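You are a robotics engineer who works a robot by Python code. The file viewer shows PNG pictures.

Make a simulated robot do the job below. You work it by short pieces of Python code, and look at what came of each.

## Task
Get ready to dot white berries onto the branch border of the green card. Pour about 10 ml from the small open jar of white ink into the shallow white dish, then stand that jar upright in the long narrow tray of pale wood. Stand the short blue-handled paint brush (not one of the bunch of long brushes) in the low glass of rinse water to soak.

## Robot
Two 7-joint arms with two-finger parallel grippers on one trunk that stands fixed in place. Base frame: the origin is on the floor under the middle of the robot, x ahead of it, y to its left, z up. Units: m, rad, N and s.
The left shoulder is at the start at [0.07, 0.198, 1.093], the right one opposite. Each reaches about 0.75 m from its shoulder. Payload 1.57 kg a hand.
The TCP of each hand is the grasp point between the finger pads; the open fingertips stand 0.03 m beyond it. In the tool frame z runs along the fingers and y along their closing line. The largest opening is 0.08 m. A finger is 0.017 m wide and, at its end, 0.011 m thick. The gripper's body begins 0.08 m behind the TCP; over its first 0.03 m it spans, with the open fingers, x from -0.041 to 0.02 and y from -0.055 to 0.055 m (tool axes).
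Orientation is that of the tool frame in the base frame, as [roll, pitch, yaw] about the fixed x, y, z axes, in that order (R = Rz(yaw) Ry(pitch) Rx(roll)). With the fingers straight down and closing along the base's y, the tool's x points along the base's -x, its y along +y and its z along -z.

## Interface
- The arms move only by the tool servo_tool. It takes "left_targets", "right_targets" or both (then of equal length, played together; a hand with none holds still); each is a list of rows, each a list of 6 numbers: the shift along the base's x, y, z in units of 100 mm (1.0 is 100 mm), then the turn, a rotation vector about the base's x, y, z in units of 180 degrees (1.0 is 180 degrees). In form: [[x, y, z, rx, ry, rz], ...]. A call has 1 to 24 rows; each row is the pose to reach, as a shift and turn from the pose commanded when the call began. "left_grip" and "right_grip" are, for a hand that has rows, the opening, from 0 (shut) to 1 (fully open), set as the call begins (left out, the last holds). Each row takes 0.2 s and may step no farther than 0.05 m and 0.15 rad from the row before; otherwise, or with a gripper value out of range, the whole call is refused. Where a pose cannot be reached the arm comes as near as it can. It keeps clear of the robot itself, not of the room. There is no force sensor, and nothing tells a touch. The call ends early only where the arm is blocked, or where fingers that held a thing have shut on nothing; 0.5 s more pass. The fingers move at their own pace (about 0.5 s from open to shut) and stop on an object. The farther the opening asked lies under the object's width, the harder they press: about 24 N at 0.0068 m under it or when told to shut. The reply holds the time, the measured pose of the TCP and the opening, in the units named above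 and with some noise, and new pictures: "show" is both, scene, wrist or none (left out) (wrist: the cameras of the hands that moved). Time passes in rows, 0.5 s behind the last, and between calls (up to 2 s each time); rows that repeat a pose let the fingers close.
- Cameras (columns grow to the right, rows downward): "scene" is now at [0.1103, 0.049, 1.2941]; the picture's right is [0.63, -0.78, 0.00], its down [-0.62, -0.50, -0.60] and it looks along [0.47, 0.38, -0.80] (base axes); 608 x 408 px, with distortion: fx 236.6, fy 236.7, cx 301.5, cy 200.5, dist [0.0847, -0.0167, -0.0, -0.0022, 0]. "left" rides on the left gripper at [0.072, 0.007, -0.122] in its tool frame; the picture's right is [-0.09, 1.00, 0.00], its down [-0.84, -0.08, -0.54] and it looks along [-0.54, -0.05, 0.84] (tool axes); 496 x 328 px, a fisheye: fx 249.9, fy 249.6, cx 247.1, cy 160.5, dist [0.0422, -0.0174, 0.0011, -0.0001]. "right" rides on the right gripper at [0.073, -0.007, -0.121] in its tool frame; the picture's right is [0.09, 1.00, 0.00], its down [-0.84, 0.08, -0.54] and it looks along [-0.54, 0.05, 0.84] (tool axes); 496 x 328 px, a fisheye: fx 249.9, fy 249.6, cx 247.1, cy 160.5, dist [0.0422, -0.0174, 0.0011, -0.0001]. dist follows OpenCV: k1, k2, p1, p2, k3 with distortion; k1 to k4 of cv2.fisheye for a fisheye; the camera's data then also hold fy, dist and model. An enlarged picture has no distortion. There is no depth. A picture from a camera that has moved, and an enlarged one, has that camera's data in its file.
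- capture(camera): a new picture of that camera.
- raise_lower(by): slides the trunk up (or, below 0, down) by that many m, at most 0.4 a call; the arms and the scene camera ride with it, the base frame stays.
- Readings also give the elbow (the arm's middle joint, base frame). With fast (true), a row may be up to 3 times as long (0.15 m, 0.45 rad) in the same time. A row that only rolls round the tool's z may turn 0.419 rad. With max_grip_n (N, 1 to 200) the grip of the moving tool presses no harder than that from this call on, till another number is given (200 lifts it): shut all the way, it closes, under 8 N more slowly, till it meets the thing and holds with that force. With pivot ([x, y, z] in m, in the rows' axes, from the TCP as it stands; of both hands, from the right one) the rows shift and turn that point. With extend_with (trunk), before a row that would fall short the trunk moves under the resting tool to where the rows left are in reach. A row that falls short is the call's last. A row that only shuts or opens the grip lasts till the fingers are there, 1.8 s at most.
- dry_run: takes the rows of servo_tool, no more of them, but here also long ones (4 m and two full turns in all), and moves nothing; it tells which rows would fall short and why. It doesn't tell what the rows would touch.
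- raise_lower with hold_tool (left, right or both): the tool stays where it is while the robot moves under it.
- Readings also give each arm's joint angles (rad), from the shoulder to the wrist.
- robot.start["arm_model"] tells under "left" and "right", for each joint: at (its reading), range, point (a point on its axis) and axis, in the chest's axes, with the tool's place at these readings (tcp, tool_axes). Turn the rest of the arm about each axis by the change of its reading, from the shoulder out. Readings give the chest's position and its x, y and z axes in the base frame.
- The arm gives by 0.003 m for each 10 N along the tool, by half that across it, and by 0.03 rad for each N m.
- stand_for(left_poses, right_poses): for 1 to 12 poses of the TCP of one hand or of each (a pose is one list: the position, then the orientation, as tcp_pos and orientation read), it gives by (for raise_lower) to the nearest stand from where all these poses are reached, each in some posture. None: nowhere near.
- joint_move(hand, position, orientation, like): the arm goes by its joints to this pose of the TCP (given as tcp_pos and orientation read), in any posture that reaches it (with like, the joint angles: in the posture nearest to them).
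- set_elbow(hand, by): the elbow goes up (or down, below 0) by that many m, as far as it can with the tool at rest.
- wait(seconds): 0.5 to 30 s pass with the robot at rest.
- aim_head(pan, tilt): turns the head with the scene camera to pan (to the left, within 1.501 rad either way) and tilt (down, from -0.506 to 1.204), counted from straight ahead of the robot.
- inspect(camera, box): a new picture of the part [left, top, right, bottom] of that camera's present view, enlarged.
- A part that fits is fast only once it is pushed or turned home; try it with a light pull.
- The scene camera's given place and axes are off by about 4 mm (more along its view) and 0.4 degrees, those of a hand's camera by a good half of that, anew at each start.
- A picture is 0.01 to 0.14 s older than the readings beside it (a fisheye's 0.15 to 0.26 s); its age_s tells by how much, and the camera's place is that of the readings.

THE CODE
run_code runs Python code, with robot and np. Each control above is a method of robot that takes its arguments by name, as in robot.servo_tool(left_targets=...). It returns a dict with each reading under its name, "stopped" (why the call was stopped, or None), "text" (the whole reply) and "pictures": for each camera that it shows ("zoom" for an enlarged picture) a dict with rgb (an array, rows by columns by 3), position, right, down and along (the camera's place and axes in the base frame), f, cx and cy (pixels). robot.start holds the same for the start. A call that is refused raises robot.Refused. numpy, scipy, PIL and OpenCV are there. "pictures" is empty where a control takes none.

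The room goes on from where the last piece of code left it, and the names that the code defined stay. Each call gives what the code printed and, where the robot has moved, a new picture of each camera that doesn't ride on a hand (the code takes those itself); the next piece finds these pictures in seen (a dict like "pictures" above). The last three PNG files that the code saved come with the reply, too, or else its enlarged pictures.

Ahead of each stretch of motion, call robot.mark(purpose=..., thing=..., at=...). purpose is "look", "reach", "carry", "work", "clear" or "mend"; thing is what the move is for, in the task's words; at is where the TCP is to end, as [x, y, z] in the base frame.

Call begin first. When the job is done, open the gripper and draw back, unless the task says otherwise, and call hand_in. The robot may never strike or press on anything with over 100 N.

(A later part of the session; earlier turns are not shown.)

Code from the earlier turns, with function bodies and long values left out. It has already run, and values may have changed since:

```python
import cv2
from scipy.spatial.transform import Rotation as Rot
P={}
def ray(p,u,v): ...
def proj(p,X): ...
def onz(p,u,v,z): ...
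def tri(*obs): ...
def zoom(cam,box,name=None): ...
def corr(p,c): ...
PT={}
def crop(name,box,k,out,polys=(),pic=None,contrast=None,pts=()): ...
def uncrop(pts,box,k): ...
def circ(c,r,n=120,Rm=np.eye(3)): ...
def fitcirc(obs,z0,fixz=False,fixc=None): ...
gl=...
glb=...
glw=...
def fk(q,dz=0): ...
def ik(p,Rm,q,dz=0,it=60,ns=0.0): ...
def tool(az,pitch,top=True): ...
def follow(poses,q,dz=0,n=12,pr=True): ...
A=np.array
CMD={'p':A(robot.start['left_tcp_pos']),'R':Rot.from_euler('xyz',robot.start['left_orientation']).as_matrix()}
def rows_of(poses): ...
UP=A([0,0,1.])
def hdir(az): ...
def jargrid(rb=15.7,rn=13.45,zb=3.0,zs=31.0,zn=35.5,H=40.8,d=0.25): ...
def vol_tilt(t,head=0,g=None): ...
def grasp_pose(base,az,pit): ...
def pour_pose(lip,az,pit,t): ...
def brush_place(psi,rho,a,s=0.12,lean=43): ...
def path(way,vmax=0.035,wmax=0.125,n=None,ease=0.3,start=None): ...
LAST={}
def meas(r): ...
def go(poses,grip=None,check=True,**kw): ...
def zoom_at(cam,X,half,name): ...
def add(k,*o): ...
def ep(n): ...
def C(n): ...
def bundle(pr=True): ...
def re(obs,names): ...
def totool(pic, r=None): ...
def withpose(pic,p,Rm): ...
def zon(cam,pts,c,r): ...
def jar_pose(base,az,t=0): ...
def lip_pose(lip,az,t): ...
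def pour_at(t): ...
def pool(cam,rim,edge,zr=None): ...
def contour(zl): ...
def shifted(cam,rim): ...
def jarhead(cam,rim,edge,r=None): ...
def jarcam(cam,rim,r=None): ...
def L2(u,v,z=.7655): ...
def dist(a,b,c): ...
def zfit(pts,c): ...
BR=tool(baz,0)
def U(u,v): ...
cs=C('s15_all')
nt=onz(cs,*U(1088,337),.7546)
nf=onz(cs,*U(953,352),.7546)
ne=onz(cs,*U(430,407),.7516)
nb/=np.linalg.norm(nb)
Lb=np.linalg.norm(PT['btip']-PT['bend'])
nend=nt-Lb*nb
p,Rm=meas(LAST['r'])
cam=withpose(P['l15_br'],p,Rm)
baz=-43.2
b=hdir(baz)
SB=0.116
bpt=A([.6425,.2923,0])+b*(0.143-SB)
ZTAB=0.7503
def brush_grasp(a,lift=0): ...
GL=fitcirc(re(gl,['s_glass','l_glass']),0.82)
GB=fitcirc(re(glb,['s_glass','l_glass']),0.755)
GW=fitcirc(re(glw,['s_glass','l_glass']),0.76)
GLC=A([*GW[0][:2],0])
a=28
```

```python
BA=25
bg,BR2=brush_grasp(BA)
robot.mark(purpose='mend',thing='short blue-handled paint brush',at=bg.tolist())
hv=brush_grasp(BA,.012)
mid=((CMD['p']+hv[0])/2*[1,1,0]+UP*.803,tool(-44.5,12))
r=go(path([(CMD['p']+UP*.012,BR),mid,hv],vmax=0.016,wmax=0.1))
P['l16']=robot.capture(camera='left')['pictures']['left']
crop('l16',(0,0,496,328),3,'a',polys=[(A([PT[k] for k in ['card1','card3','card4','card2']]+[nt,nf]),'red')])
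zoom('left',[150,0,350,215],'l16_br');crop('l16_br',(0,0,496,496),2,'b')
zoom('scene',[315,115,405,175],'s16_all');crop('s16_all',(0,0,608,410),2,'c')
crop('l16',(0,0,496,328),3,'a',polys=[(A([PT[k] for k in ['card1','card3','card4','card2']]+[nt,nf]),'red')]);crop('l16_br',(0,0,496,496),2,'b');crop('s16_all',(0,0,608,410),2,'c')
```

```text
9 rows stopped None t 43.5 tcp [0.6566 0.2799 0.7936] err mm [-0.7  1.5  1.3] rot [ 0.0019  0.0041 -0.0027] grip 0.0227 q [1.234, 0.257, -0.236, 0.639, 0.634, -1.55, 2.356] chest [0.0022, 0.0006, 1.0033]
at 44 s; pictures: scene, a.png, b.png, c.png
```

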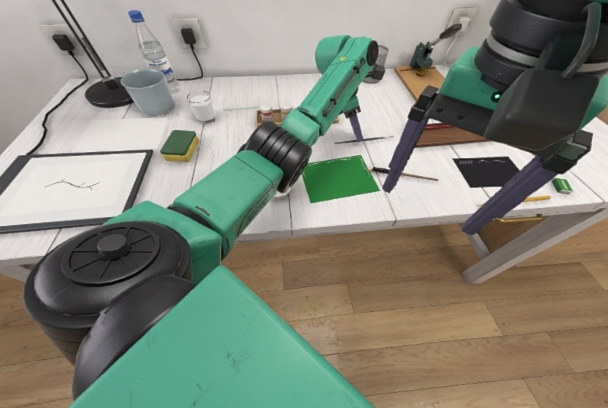

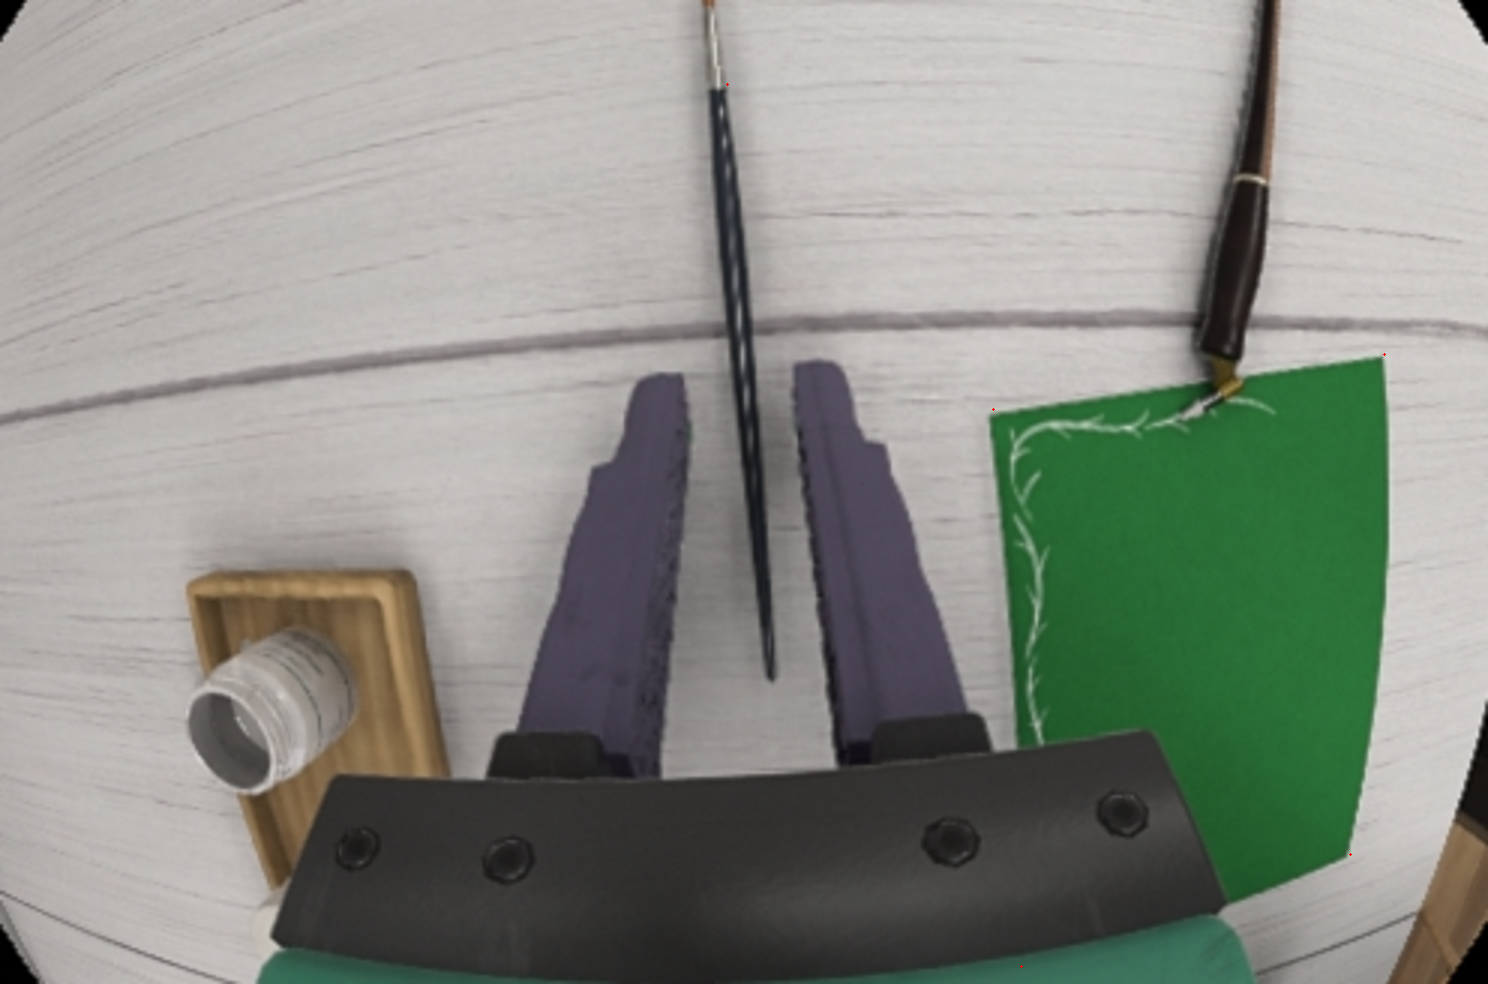

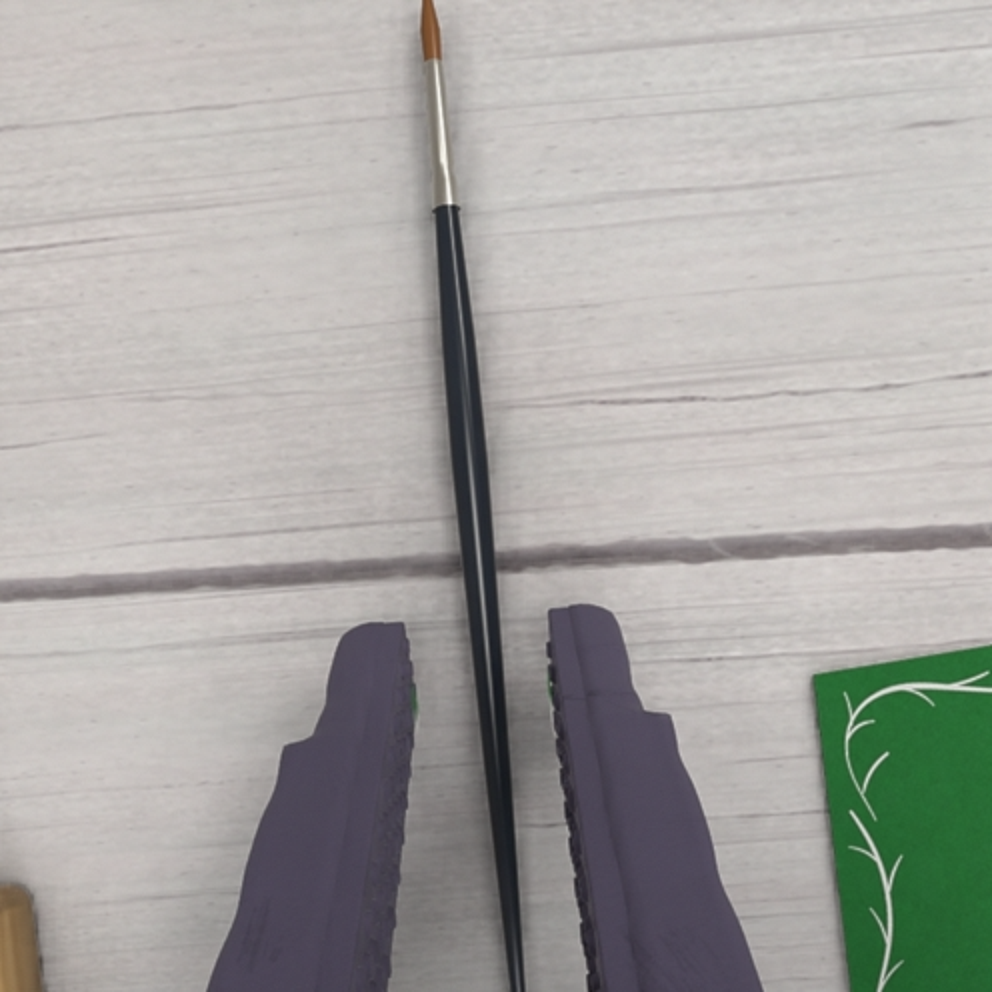

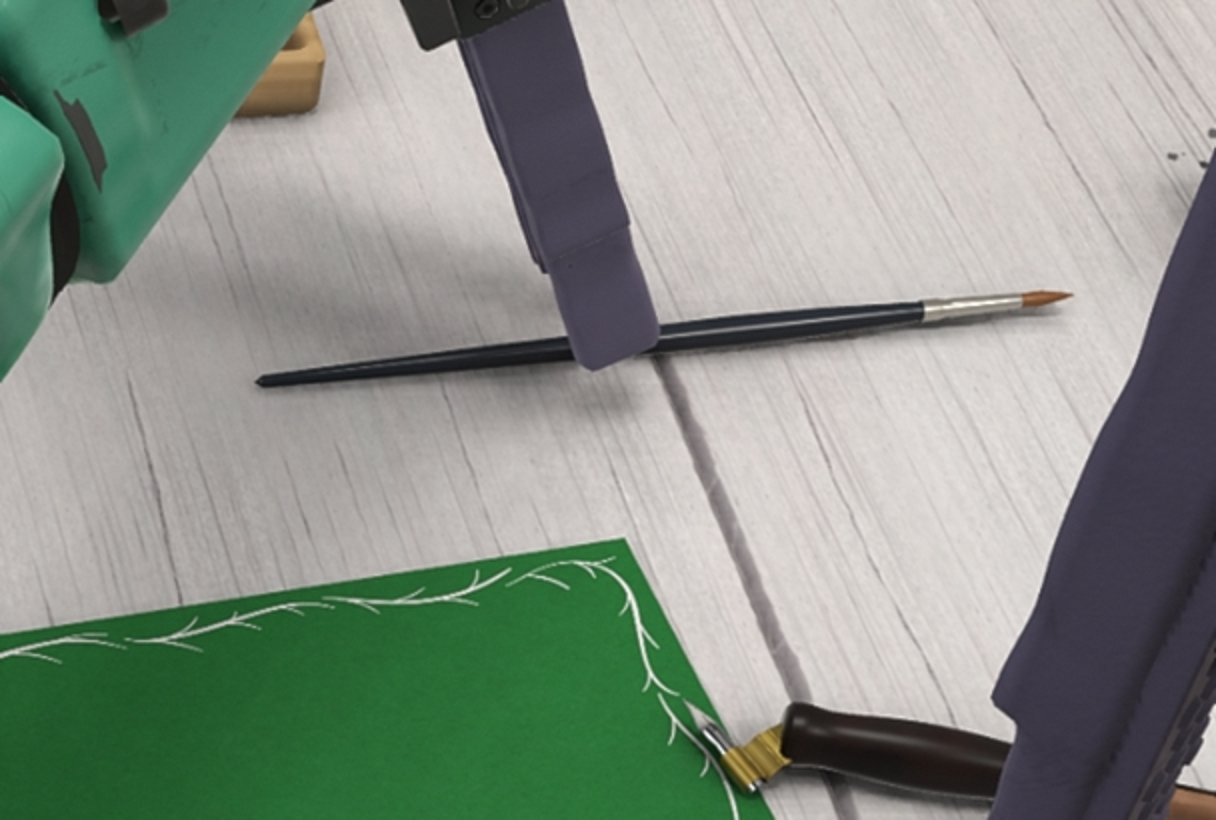

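```python
zoom('left',[315,105,475,295],'l16_card')
zoom('left',[235,205,280,250],'l16_end')
def corner_refine(name,X,win=14):
    cam=C(name);uv=proj(cam,X)[0];a=cam['rgb'].astype(np.float32);gimg=np.clip((a[...,1]-(a[...,0]+a[...,2])/2)/50,0,1)
    c=cv2.cornerSubPix(gimg,np.float32([[uv]]),(win,win),(-1,-1),(3,50,.01))[0,0];print(name,uv.round(1),c);return tuple(map(float,c))
for k in ['card2','card3','card4']: add(k,('l16_card',*corner_refine('l16_card',PT[k])))
add('card3',('l16_br',*U(813,674)),('s16_all',*U(625,538)))
add('nfer',('l16_br',*U(446,207)),('s16_all',*U(924,311)))
add('nbr',('l16_br',*U(432,59)),('s16_all',*U(1022,301)))
print(proj(C('l16_end'),onz(C('l16'),771/3,683/3,.752)))
crop('s16_all',(240,110,360,220),8,'c')
```

```text
l16_card [367.6 430.7] [364.30597 432.38116]
l16_card [28.5 88.7] [26.271156 92.50014 ]
l16_card [362.   35.9] [360.6993   37.80771]
[[242.22701208 243.45418589]]
at 44 s; pictures: l16_card.png, l16_end.png, c.png
```

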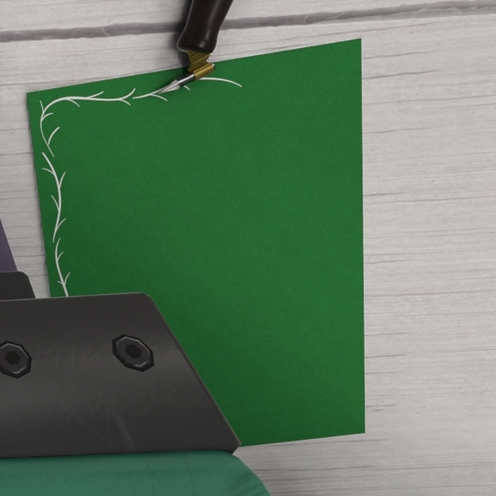

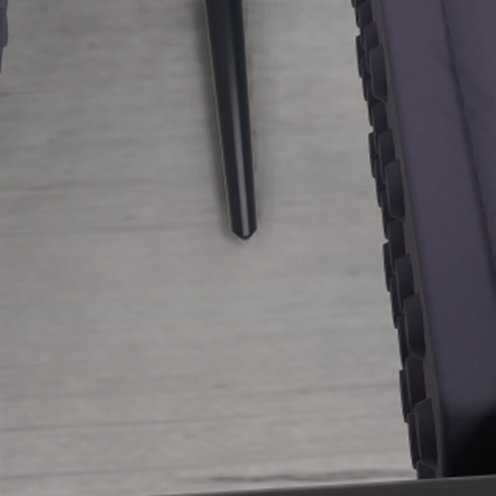

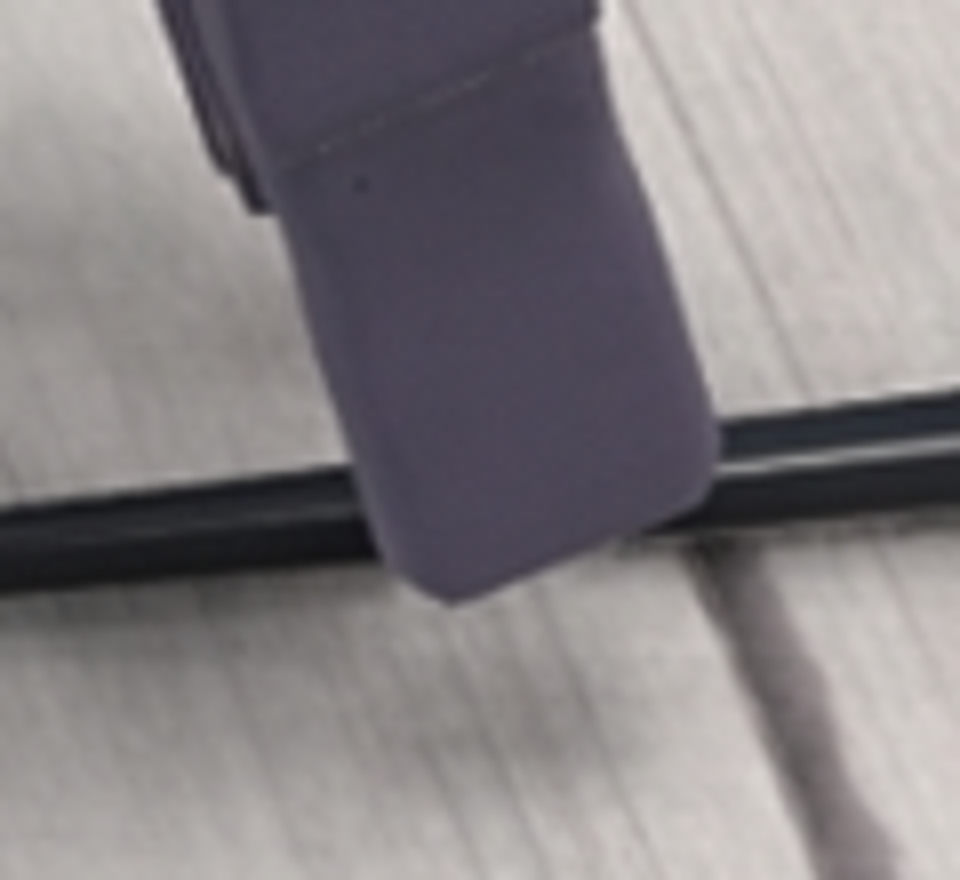

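```python
add('nend',('l16_end',244,240),('s16_all',*U(256,382)))
ZT=bundle(pr=False)
def tcp_vis(n):
    cam=C(n);ct=totool(P[n])
    Rc=np.stack([cam[k] for k in ['right','down','along']],1);Rt=np.stack([ct[k] for k in ['right','down','along']],1)
    Rv=Rc@Rt.T;return cam['position']-Rv@ct['position'],Rv
pv,Rv=tcp_vis('l16_br');print(pv,CMD['p'])
for k in ['nbr','nfer','nend']: print(k,PT[k].round(4),(Rv.T@(PT[k]-pv)).round(4))
print('corner',pv+Rv@[-.008,0,.03])
print('outer corner by scene',[ (Rv.T@(onz(C('s16_all'),*uncrop([(452,606)],(240,110),8)[0],z)-pv)).round(4) for z in (.760,.762,.764)])
```

```text
cost 38.299757483886324 249 table 0.750817504532324 0.001006413817272756
{'s': array([ 0.0004, -0.0046, -0.0066, -0.0012,  0.008 ,  0.0013]), 'l': array([-0.0025, -0.0019,  0.    , -0.0007,  0.0076,  0.0007]), 'r': array([-0.0013,  0.0012,  0.0014, -0.004 ,  0.0016, -0.0008])}
[0.65603383 0.27879749 0.79226409] [0.65728918 0.27841204 0.79229635]
nbr [0.7382 0.2025 0.7531] [ 0.0853 -0.0008  0.0826]
nfer [0.721  0.2183 0.753 ] [ 0.0641 -0.0005  0.0729]
nend [0.6104 0.3209 0.7511] [-0.0737  0.0007  0.0113]
corner [0.65992382 0.27514322 0.76167791]
outer corner by scene [array([-0.0074,  0.0174,  0.0321]), array([-0.0076,  0.0197,  0.0298]), array([-0.0077,  0.022 ,  0.0276])]
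at 44 s; pictures: none, as the robot has not moved
```

```python
bg=CMD['p']-UP*.0119+BR2[:,1]*.0005
robot.mark(purpose='reach',thing='short blue-handled paint brush',at=bg.tolist())
d=bg-CMD['p']
r=go([(CMD['p']+d*s,BR2) for s in (.4,.82,1)])
z=zoom('left',[200,70,300,170],'l17_br')
row=z['rgb'][200].astype(float).mean(1);dark=np.where(row<70)[0];print(dark.min(),dark.max())
assert 170<dark.mean()<280
r=go([(CMD['p'],BR2)],grip=0.0,max_grip_n=10)
zoom('left',[150,0,350,215],'l18_br');crop('l18_br',(0,0,496,496),2,'b')
zoom('scene',[315,115,405,175],'s18_all');crop('s18_all',(0,0,608,410),2,'c')
crop('l17_br',(0,0,496,496),1,'a');crop('l18_br',(0,0,496,496),2,'b');crop('s18_all',(0,0,608,410),2,'c')
```

```text
3 rows stopped None t 44.7 tcp [0.6561 0.2773 0.7804] err mm [-0.8 -0.7  0. ] rot [ 0.0019  0.0041 -0.0027] grip 0.0227 q [1.22, 0.251, -0.237, 0.625, 0.634, -1.522, 2.346] chest [0.0022, 0.0005, 1.0033]
203 245
1 rows stopped None t 46.0 tcp [0.6561 0.2776 0.7804] err mm [-0.8 -0.4  0. ] rot [ 0.0012  0.0021 -0.0043] grip 0.0036 q [1.222, 0.251, -0.237, 0.62, 0.634, -1.52, 2.344] chest [0.0021, 0.0004, 1.0033]
at 46 s; pictures: scene, a.png, b.png, c.png
```

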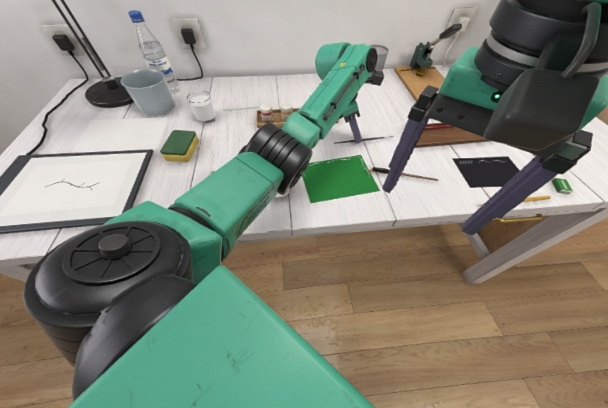

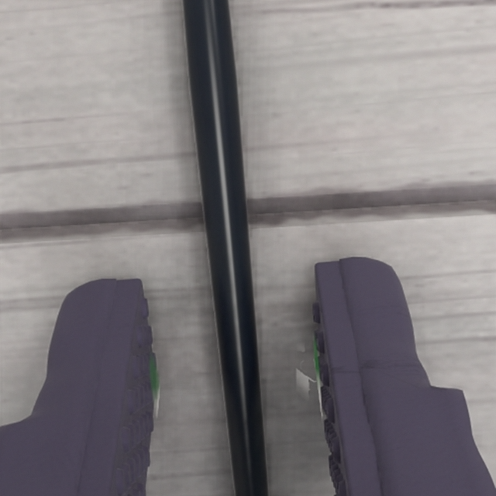

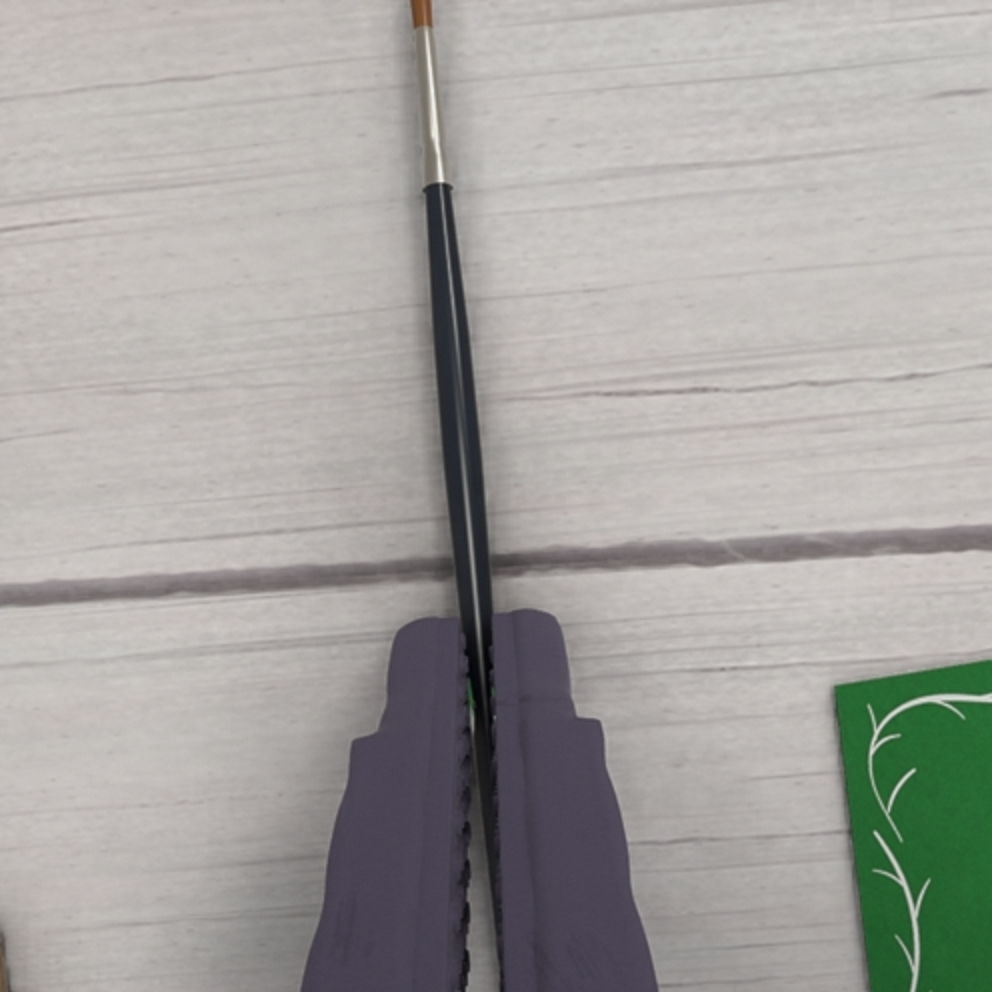

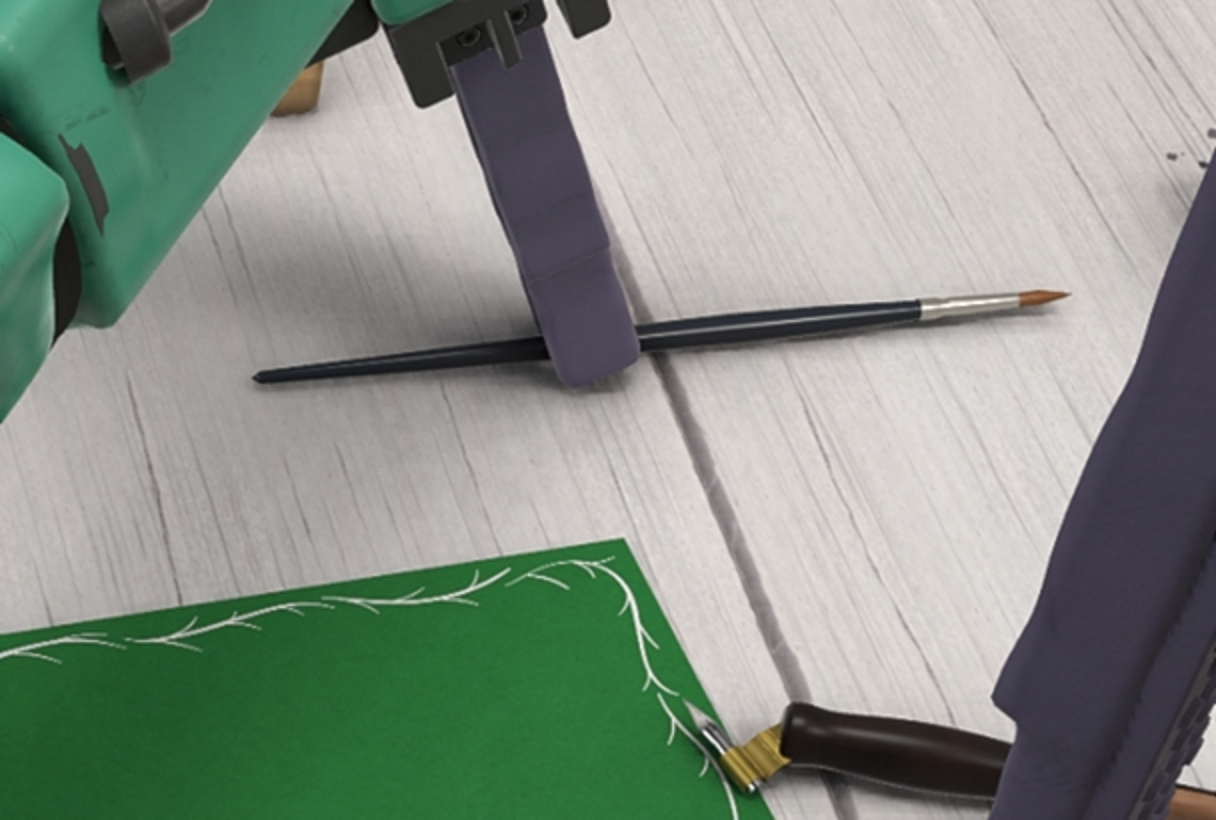

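```python
p,Rm=meas(LAST['r'])
pv2=pv-UP*.0119+BR2[:,1]*.0005
nb3=PT['nbr']-PT['nend'];nb3/=np.linalg.norm(nb3)
tipw=onz(C('s18_all'),*U(1072,295),.7533);print(tipw,np.linalg.norm(tipw-onz(C('s18_all'),*U(252,378),.7513)))
TIP_T=Rv.T@(tipw-pv2);B_T=Rv.T@nb3;print(TIP_T,B_T)
robot.mark(purpose='carry',thing='short blue-handled paint brush',at=brush_place(145,-42,BA)[0].tolist())
d=A([-.012,.006,.04])
r=go([(CMD['p']+d*[s*s,s*s,s],BR2) for s in (.1,.35,.68,.92,1)])
zoom('left',[150,0,350,215],'l19_br');zoom('scene',[315,100,405,160],'s19_all')
crop('l19_br',(0,0,496,496),2,'b');crop('s19_all',(0,0,608,410),2,'c')
```

```text
[0.74695643 0.19497562 0.7533    ] 0.18634121019519984
[ 0.10086132 -0.00181454  0.07648906] [ 0.91246737 -0.00870123  0.40905694]
5 rows stopped None t 47.5 tcp [0.6425 0.2857 0.8193] err mm [-2.4  1.7 -1.1] rot [ 0.0019  0.0041 -0.0027] grip 0.0043 q [1.169, 0.305, -0.215, 0.853, 0.658, -1.681, 2.421] chest [0.0023, 0.0005, 1.0028]
at 47 s; pictures: scene, s19_all.png, b.png, c.png
```

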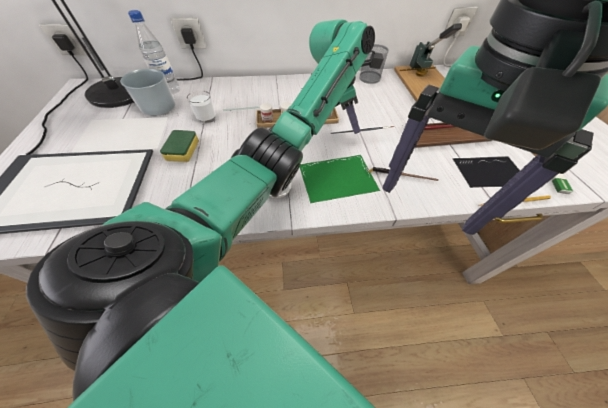

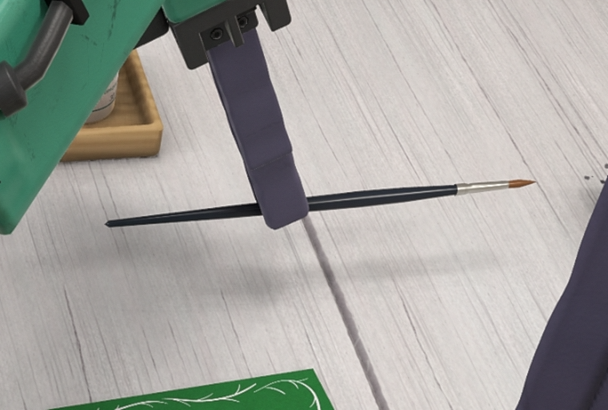

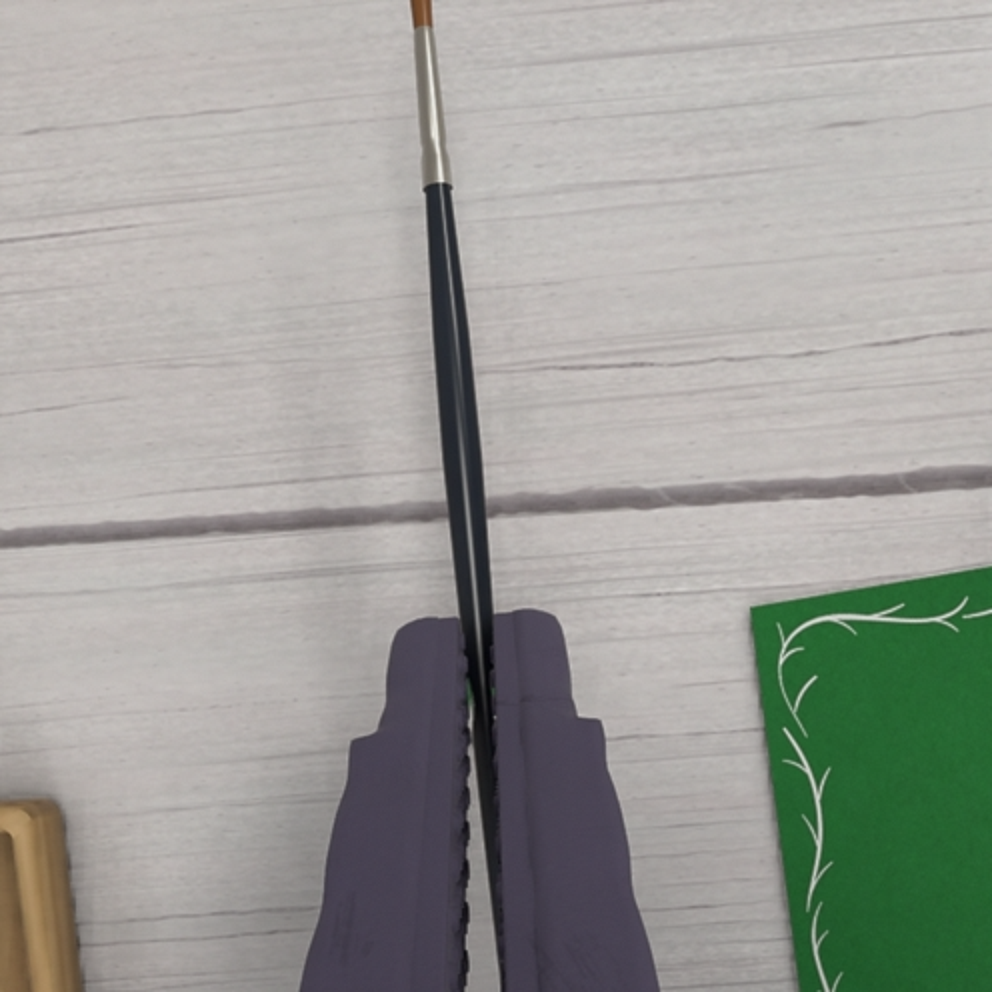

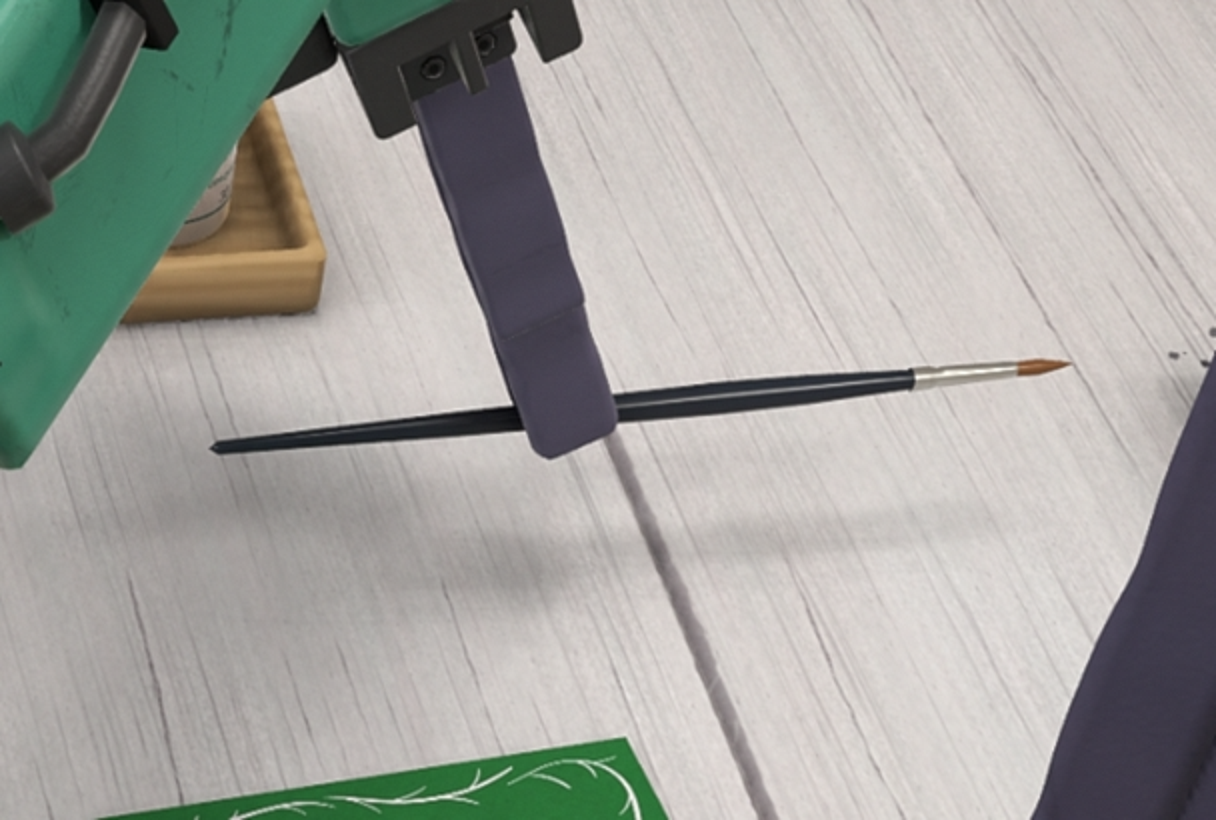

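```python
zoom('scene',[0,0,230,150],'s19_left')
crop('s19_left',(0,0,608,410),2,'a');crop('s_left',(0,0,608,410),2,'b')
```

```text
at 47 s; pictures: s19_left.png, a.png, b.png
```

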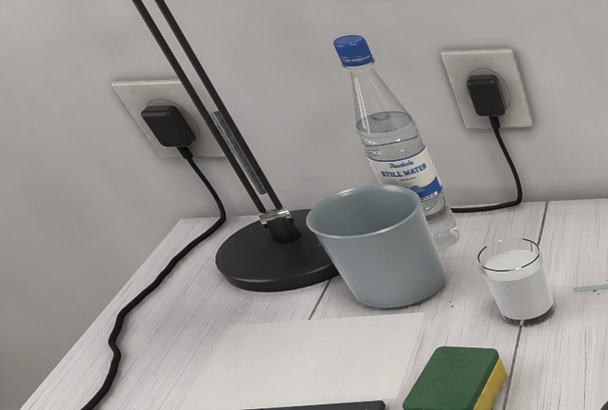

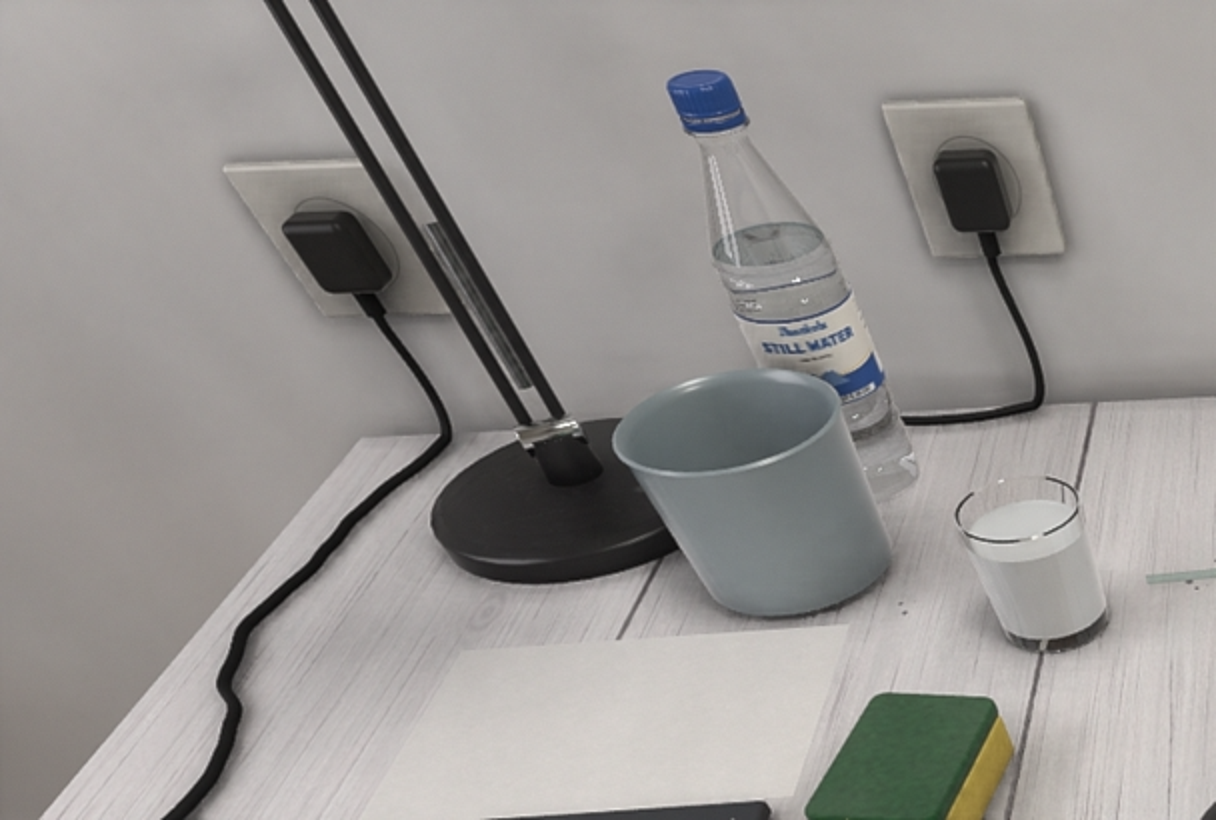

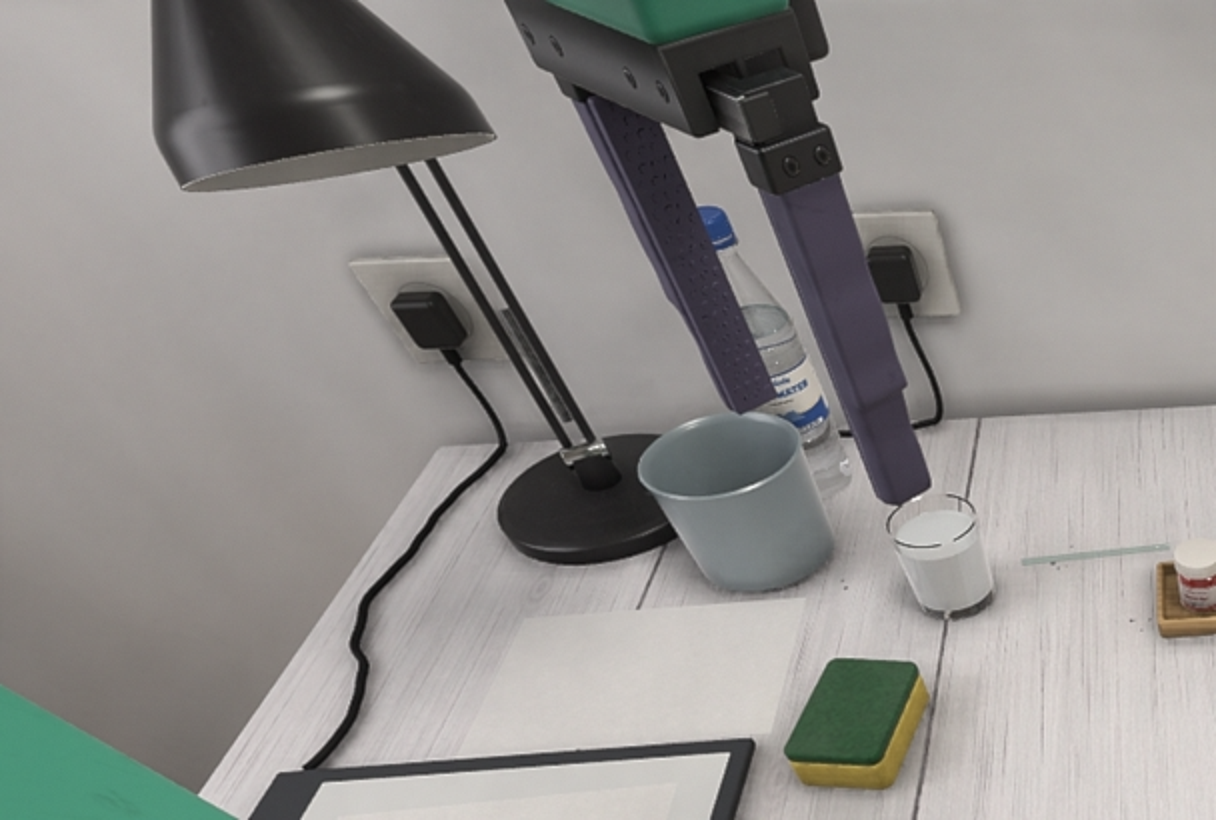

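```python
robot.mark(purpose='look',thing='low glass of rinse water',at=CMD['p'].tolist())
r=robot.aim_head(pan=1.0,tilt=0.62)
P['s20']=r['pictures']['scene']
crop('s20',(0,0,608,408),2,'a')
zoom('scene',[130,0,330,135],'s20_lamp');crop('s20_lamp',(0,0,608,410),2,'b')
zoom_at('scene',GLC+UP*.79,18,'s20_glass');crop('s20_glass',(0,0,608,410),2,'c')
crop('s20',(0,0,608,408),2,'a');crop('s20_lamp',(0,0,608,410),2,'b');crop('s20_glass',(0,0,608,410),2,'c')
```

```text
at 49 s; pictures: scene, a.png, b.png, c.png
```

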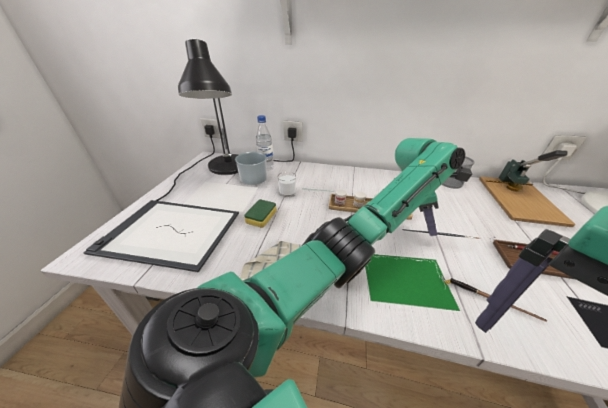

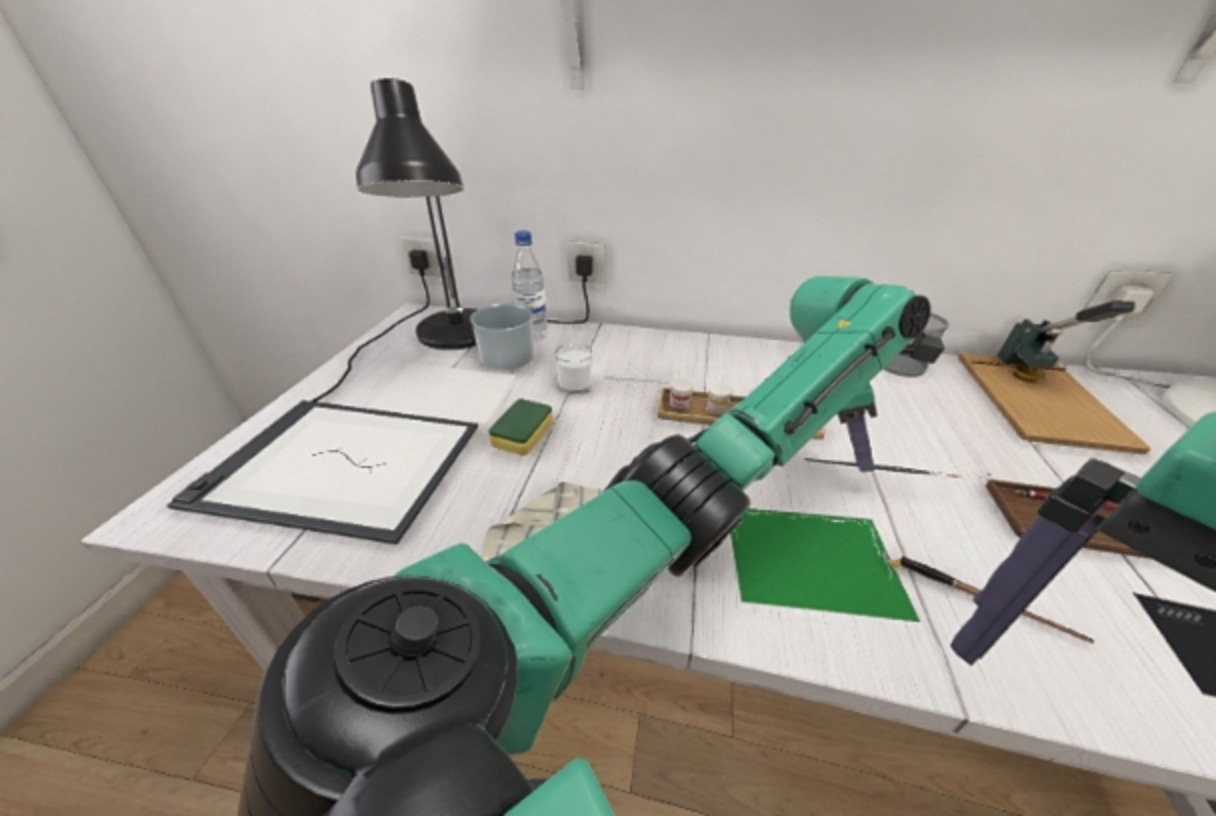

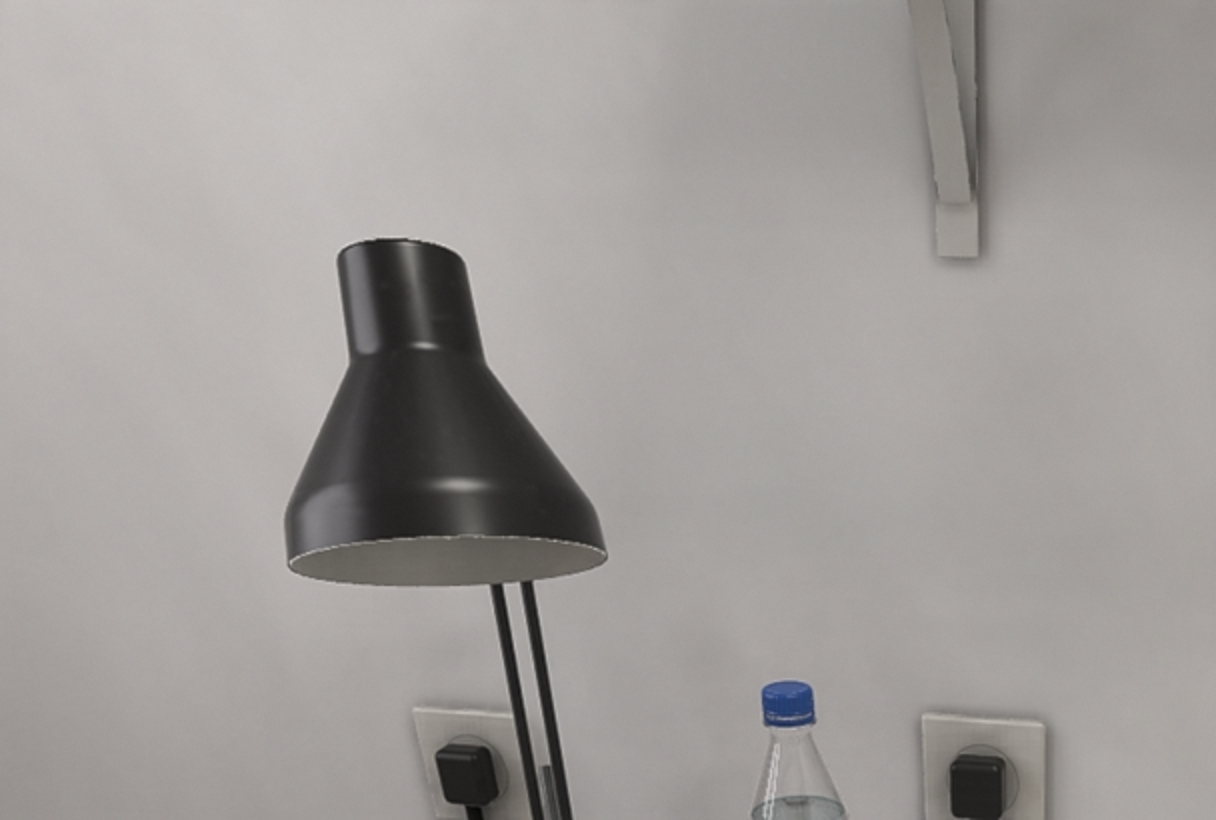

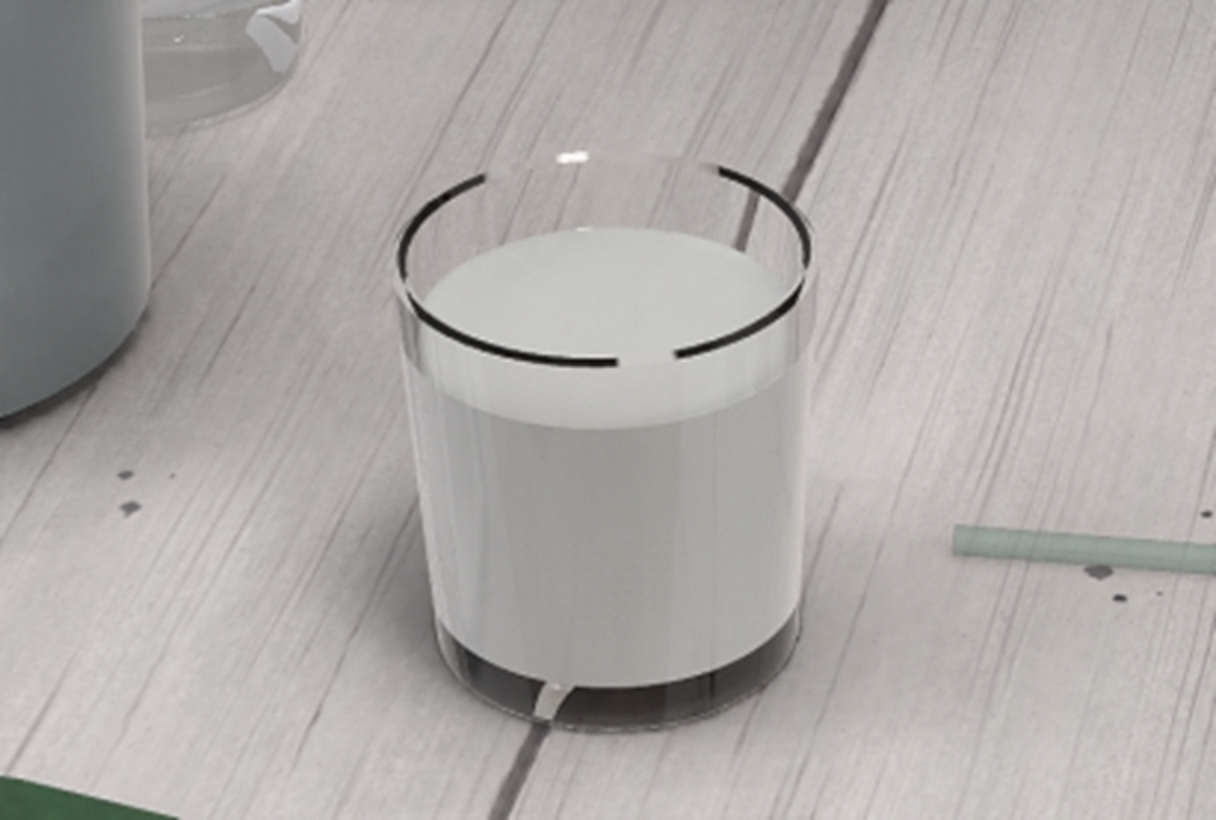

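```python
la=tri((C('s20_lamp'),*U(288,565)),(C('s_left'),*U(181,188)));lb=tri((C('s20_lamp'),*U(608,556)),(C('s_left'),*U(496,137)));print(la,lb)
LAMP=(la[0]+lb[0])/2;LR=np.linalg.norm(la[0]-lb[0])/2;print(LAMP,LR)
add('sp1',('s20_glass',*U(1099,572)));add('sp2',('s20_glass',*U(130,508)));add('rod',('s20_glass',*U(954,541)))
ZT=bundle(pr=False)
gl2=[(C('s20_glass'),uncrop([(402,258),(425,212),(484,177),(722,170),(785,205),(807,255),(790,298),(740,337),(680,355),(612,363),(520,355),(445,328),(412,300)],(0,0),2)),
(C('s_glass'),[(176,160),(184,139),(202,124),(285,105),(315,113),(334,136),(326,167),(299,186),(272,197),(230,198),(195,189)]),
(C('l_glass'),[(170,300),(185,265),(225,229),(270,214),(345,226),(360,262),(345,305),(300,351),(240,370),(190,358)])]
GL=fitcirc(gl2,.82);print('rim mid',GL)
GW=fitcirc(re(glw,['s_glass','l_glass'])+[(C('s20_glass'),uncrop([(437,615),(480,657),(550,682),(620,688),(700,675),(770,640),(800,600)],(0,0),2))],.76);print('floor',GW)
print('mug',fitcirc([(C('s19_left'),uncrop([(612,440),(650,395),(760,368),(830,385),(840,410),(790,456),(700,477),(635,467)],(0,0),2)),(C('s_left'),uncrop([(638,468),(668,430),(745,412),(795,425),(802,445),(765,484),(700,502),(655,492)],(0,0),2))],.85))
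GLC=A([*((GL[0][:2]+GW[0][:2])/2),0])
Rb0=Rot.align_vectors([B_T,[0,1,0]],[[1,0,0],[0,1,0]],weights=[100,1])[0].as_matrix()
def brush_pose(tip,psi,rho,lean):
    u=np.sin(np.radians(lean))*hdir(psi)+np.cos(np.radians(lean))*UP
    Rm=Rot.from_rotvec(u*np.radians(rho)).as_matrix()@tool(psi-180,-(90-lean))@Rb0.T
    return A(tip)-Rm@TIP_T,Rm
for psi,rho in [(140,-40),(150,-40),(150,-45),(160,-42),(170,-45)]:
    hv=brush_pose(GLC+UP*.838,psi,rho,42);fin=brush_pose(GLC+UP*.763-.024*hdir(psi),psi,rho,42)
    Rmid=Rot.from_rotvec(.5*Rot.from_matrix(hv[1]@CMD['R'].T).as_rotvec()).as_matrix()@CMD['R']
    ps=path([(A([.575,.36,.885]),Rot.from_rotvec(.15*Rot.from_matrix(hv[1]@CMD['R'].T).as_rotvec()).as_matrix()@CMD['R']),(A([.47,.54,.945]),Rmid),hv],vmax=.036)
    q=follow([hv],LAST['r']['left_joint angles'],dz=-.09,pr=False)[-1][0];J=fk(q,-.09)[2]
    w=hv[0]-.21*hv[1][:,2]
    dm=min(np.linalg.norm(hv[0]-s*hv[1][:,2]-LAMP) for s in np.arange(0,.25,.01))
    print(psi,rho,len(ps),'tcp',hv[0].round(3),'wrist',w.round(3),'elbow',J[3].round(2),'lamp gap',round(dm-LR,3),'end',(hv[0]+hv[1]@(TIP_T-.186*B_T)).round(3),robot.dry_run(left_targets=rows_of(ps+[fin]))['text'][:80])
```

```text
(array([0.20773218, 0.83979055, 1.08226919]), [0.0002, 0.0002]) (array([0.33791468, 0.79966623, 1.0781984 ]), [0.0001, 0.0001])
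[0.27282343 0.81972839 1.0802338 ] 0.06814325965502376
cost 39.13073861113935 261 table 0.7507260329649809 0.0009884137372730242
{'s': array([ 0.0005, -0.0045, -0.0066, -0.001 ,  0.0081,  0.001 ]), 'l': array([-0.0024, -0.002 ,  0.0001, -0.0007,  0.0076,  0.0004]), 'r': array([-0.0013,  0.0012,  0.0015, -0.0041,  0.0017, -0.0011])}
rim mid (array([0.45341086, 0.70583762, 0.82072032, 0.03173444]), np.float64(0.0005318058680748558))
floor (array([0.45367947, 0.70652073, 0.76035555, 0.02966014]), np.float64(0.00025492959179659))
mug (array([0.3893624 , 0.86041368, 0.84421535, 0.0583586 ]), np.float64(0.0010926984819388023))
140 -40 23 tcp [0.39  0.735 0.944] wrist [0.351 0.607 1.106] elbow [0.16 0.43 0.97] lamp gap 0.116 end [0.358 0.786 0.976] every row is in reach
150 -40 23 tcp [0.386 0.723 0.944] wrist [0.37  0.591 1.106] elbow [0.17 0.43 0.97] lamp gap 0.127 end [0.346 0.768 0.976] every row is in reach
150 -45 23 tcp [0.384 0.722 0.943] wrist [0.355 0.584 1.098] elbow [0.15 0.43 0.96] lamp gap 0.127 end [0.346 0.768 0.976] every row is in reach
160 -42 22 tcp [0.384 0.711 0.944] wrist [0.386 0.574 1.103] elbow [0.18 0.42 0.96] lamp gap 0.137 end [0.337 0.749 0.976] every row is in reach
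170 -45 22 tcp [0.383 0.698 0.943] wrist [0.403 0.557 1.098] elbow [0.18 0.42 0.96] lamp gap 0.146 end [0.331 0.728 0.976] every row is in reach
at 49 s; pictures: scene
```

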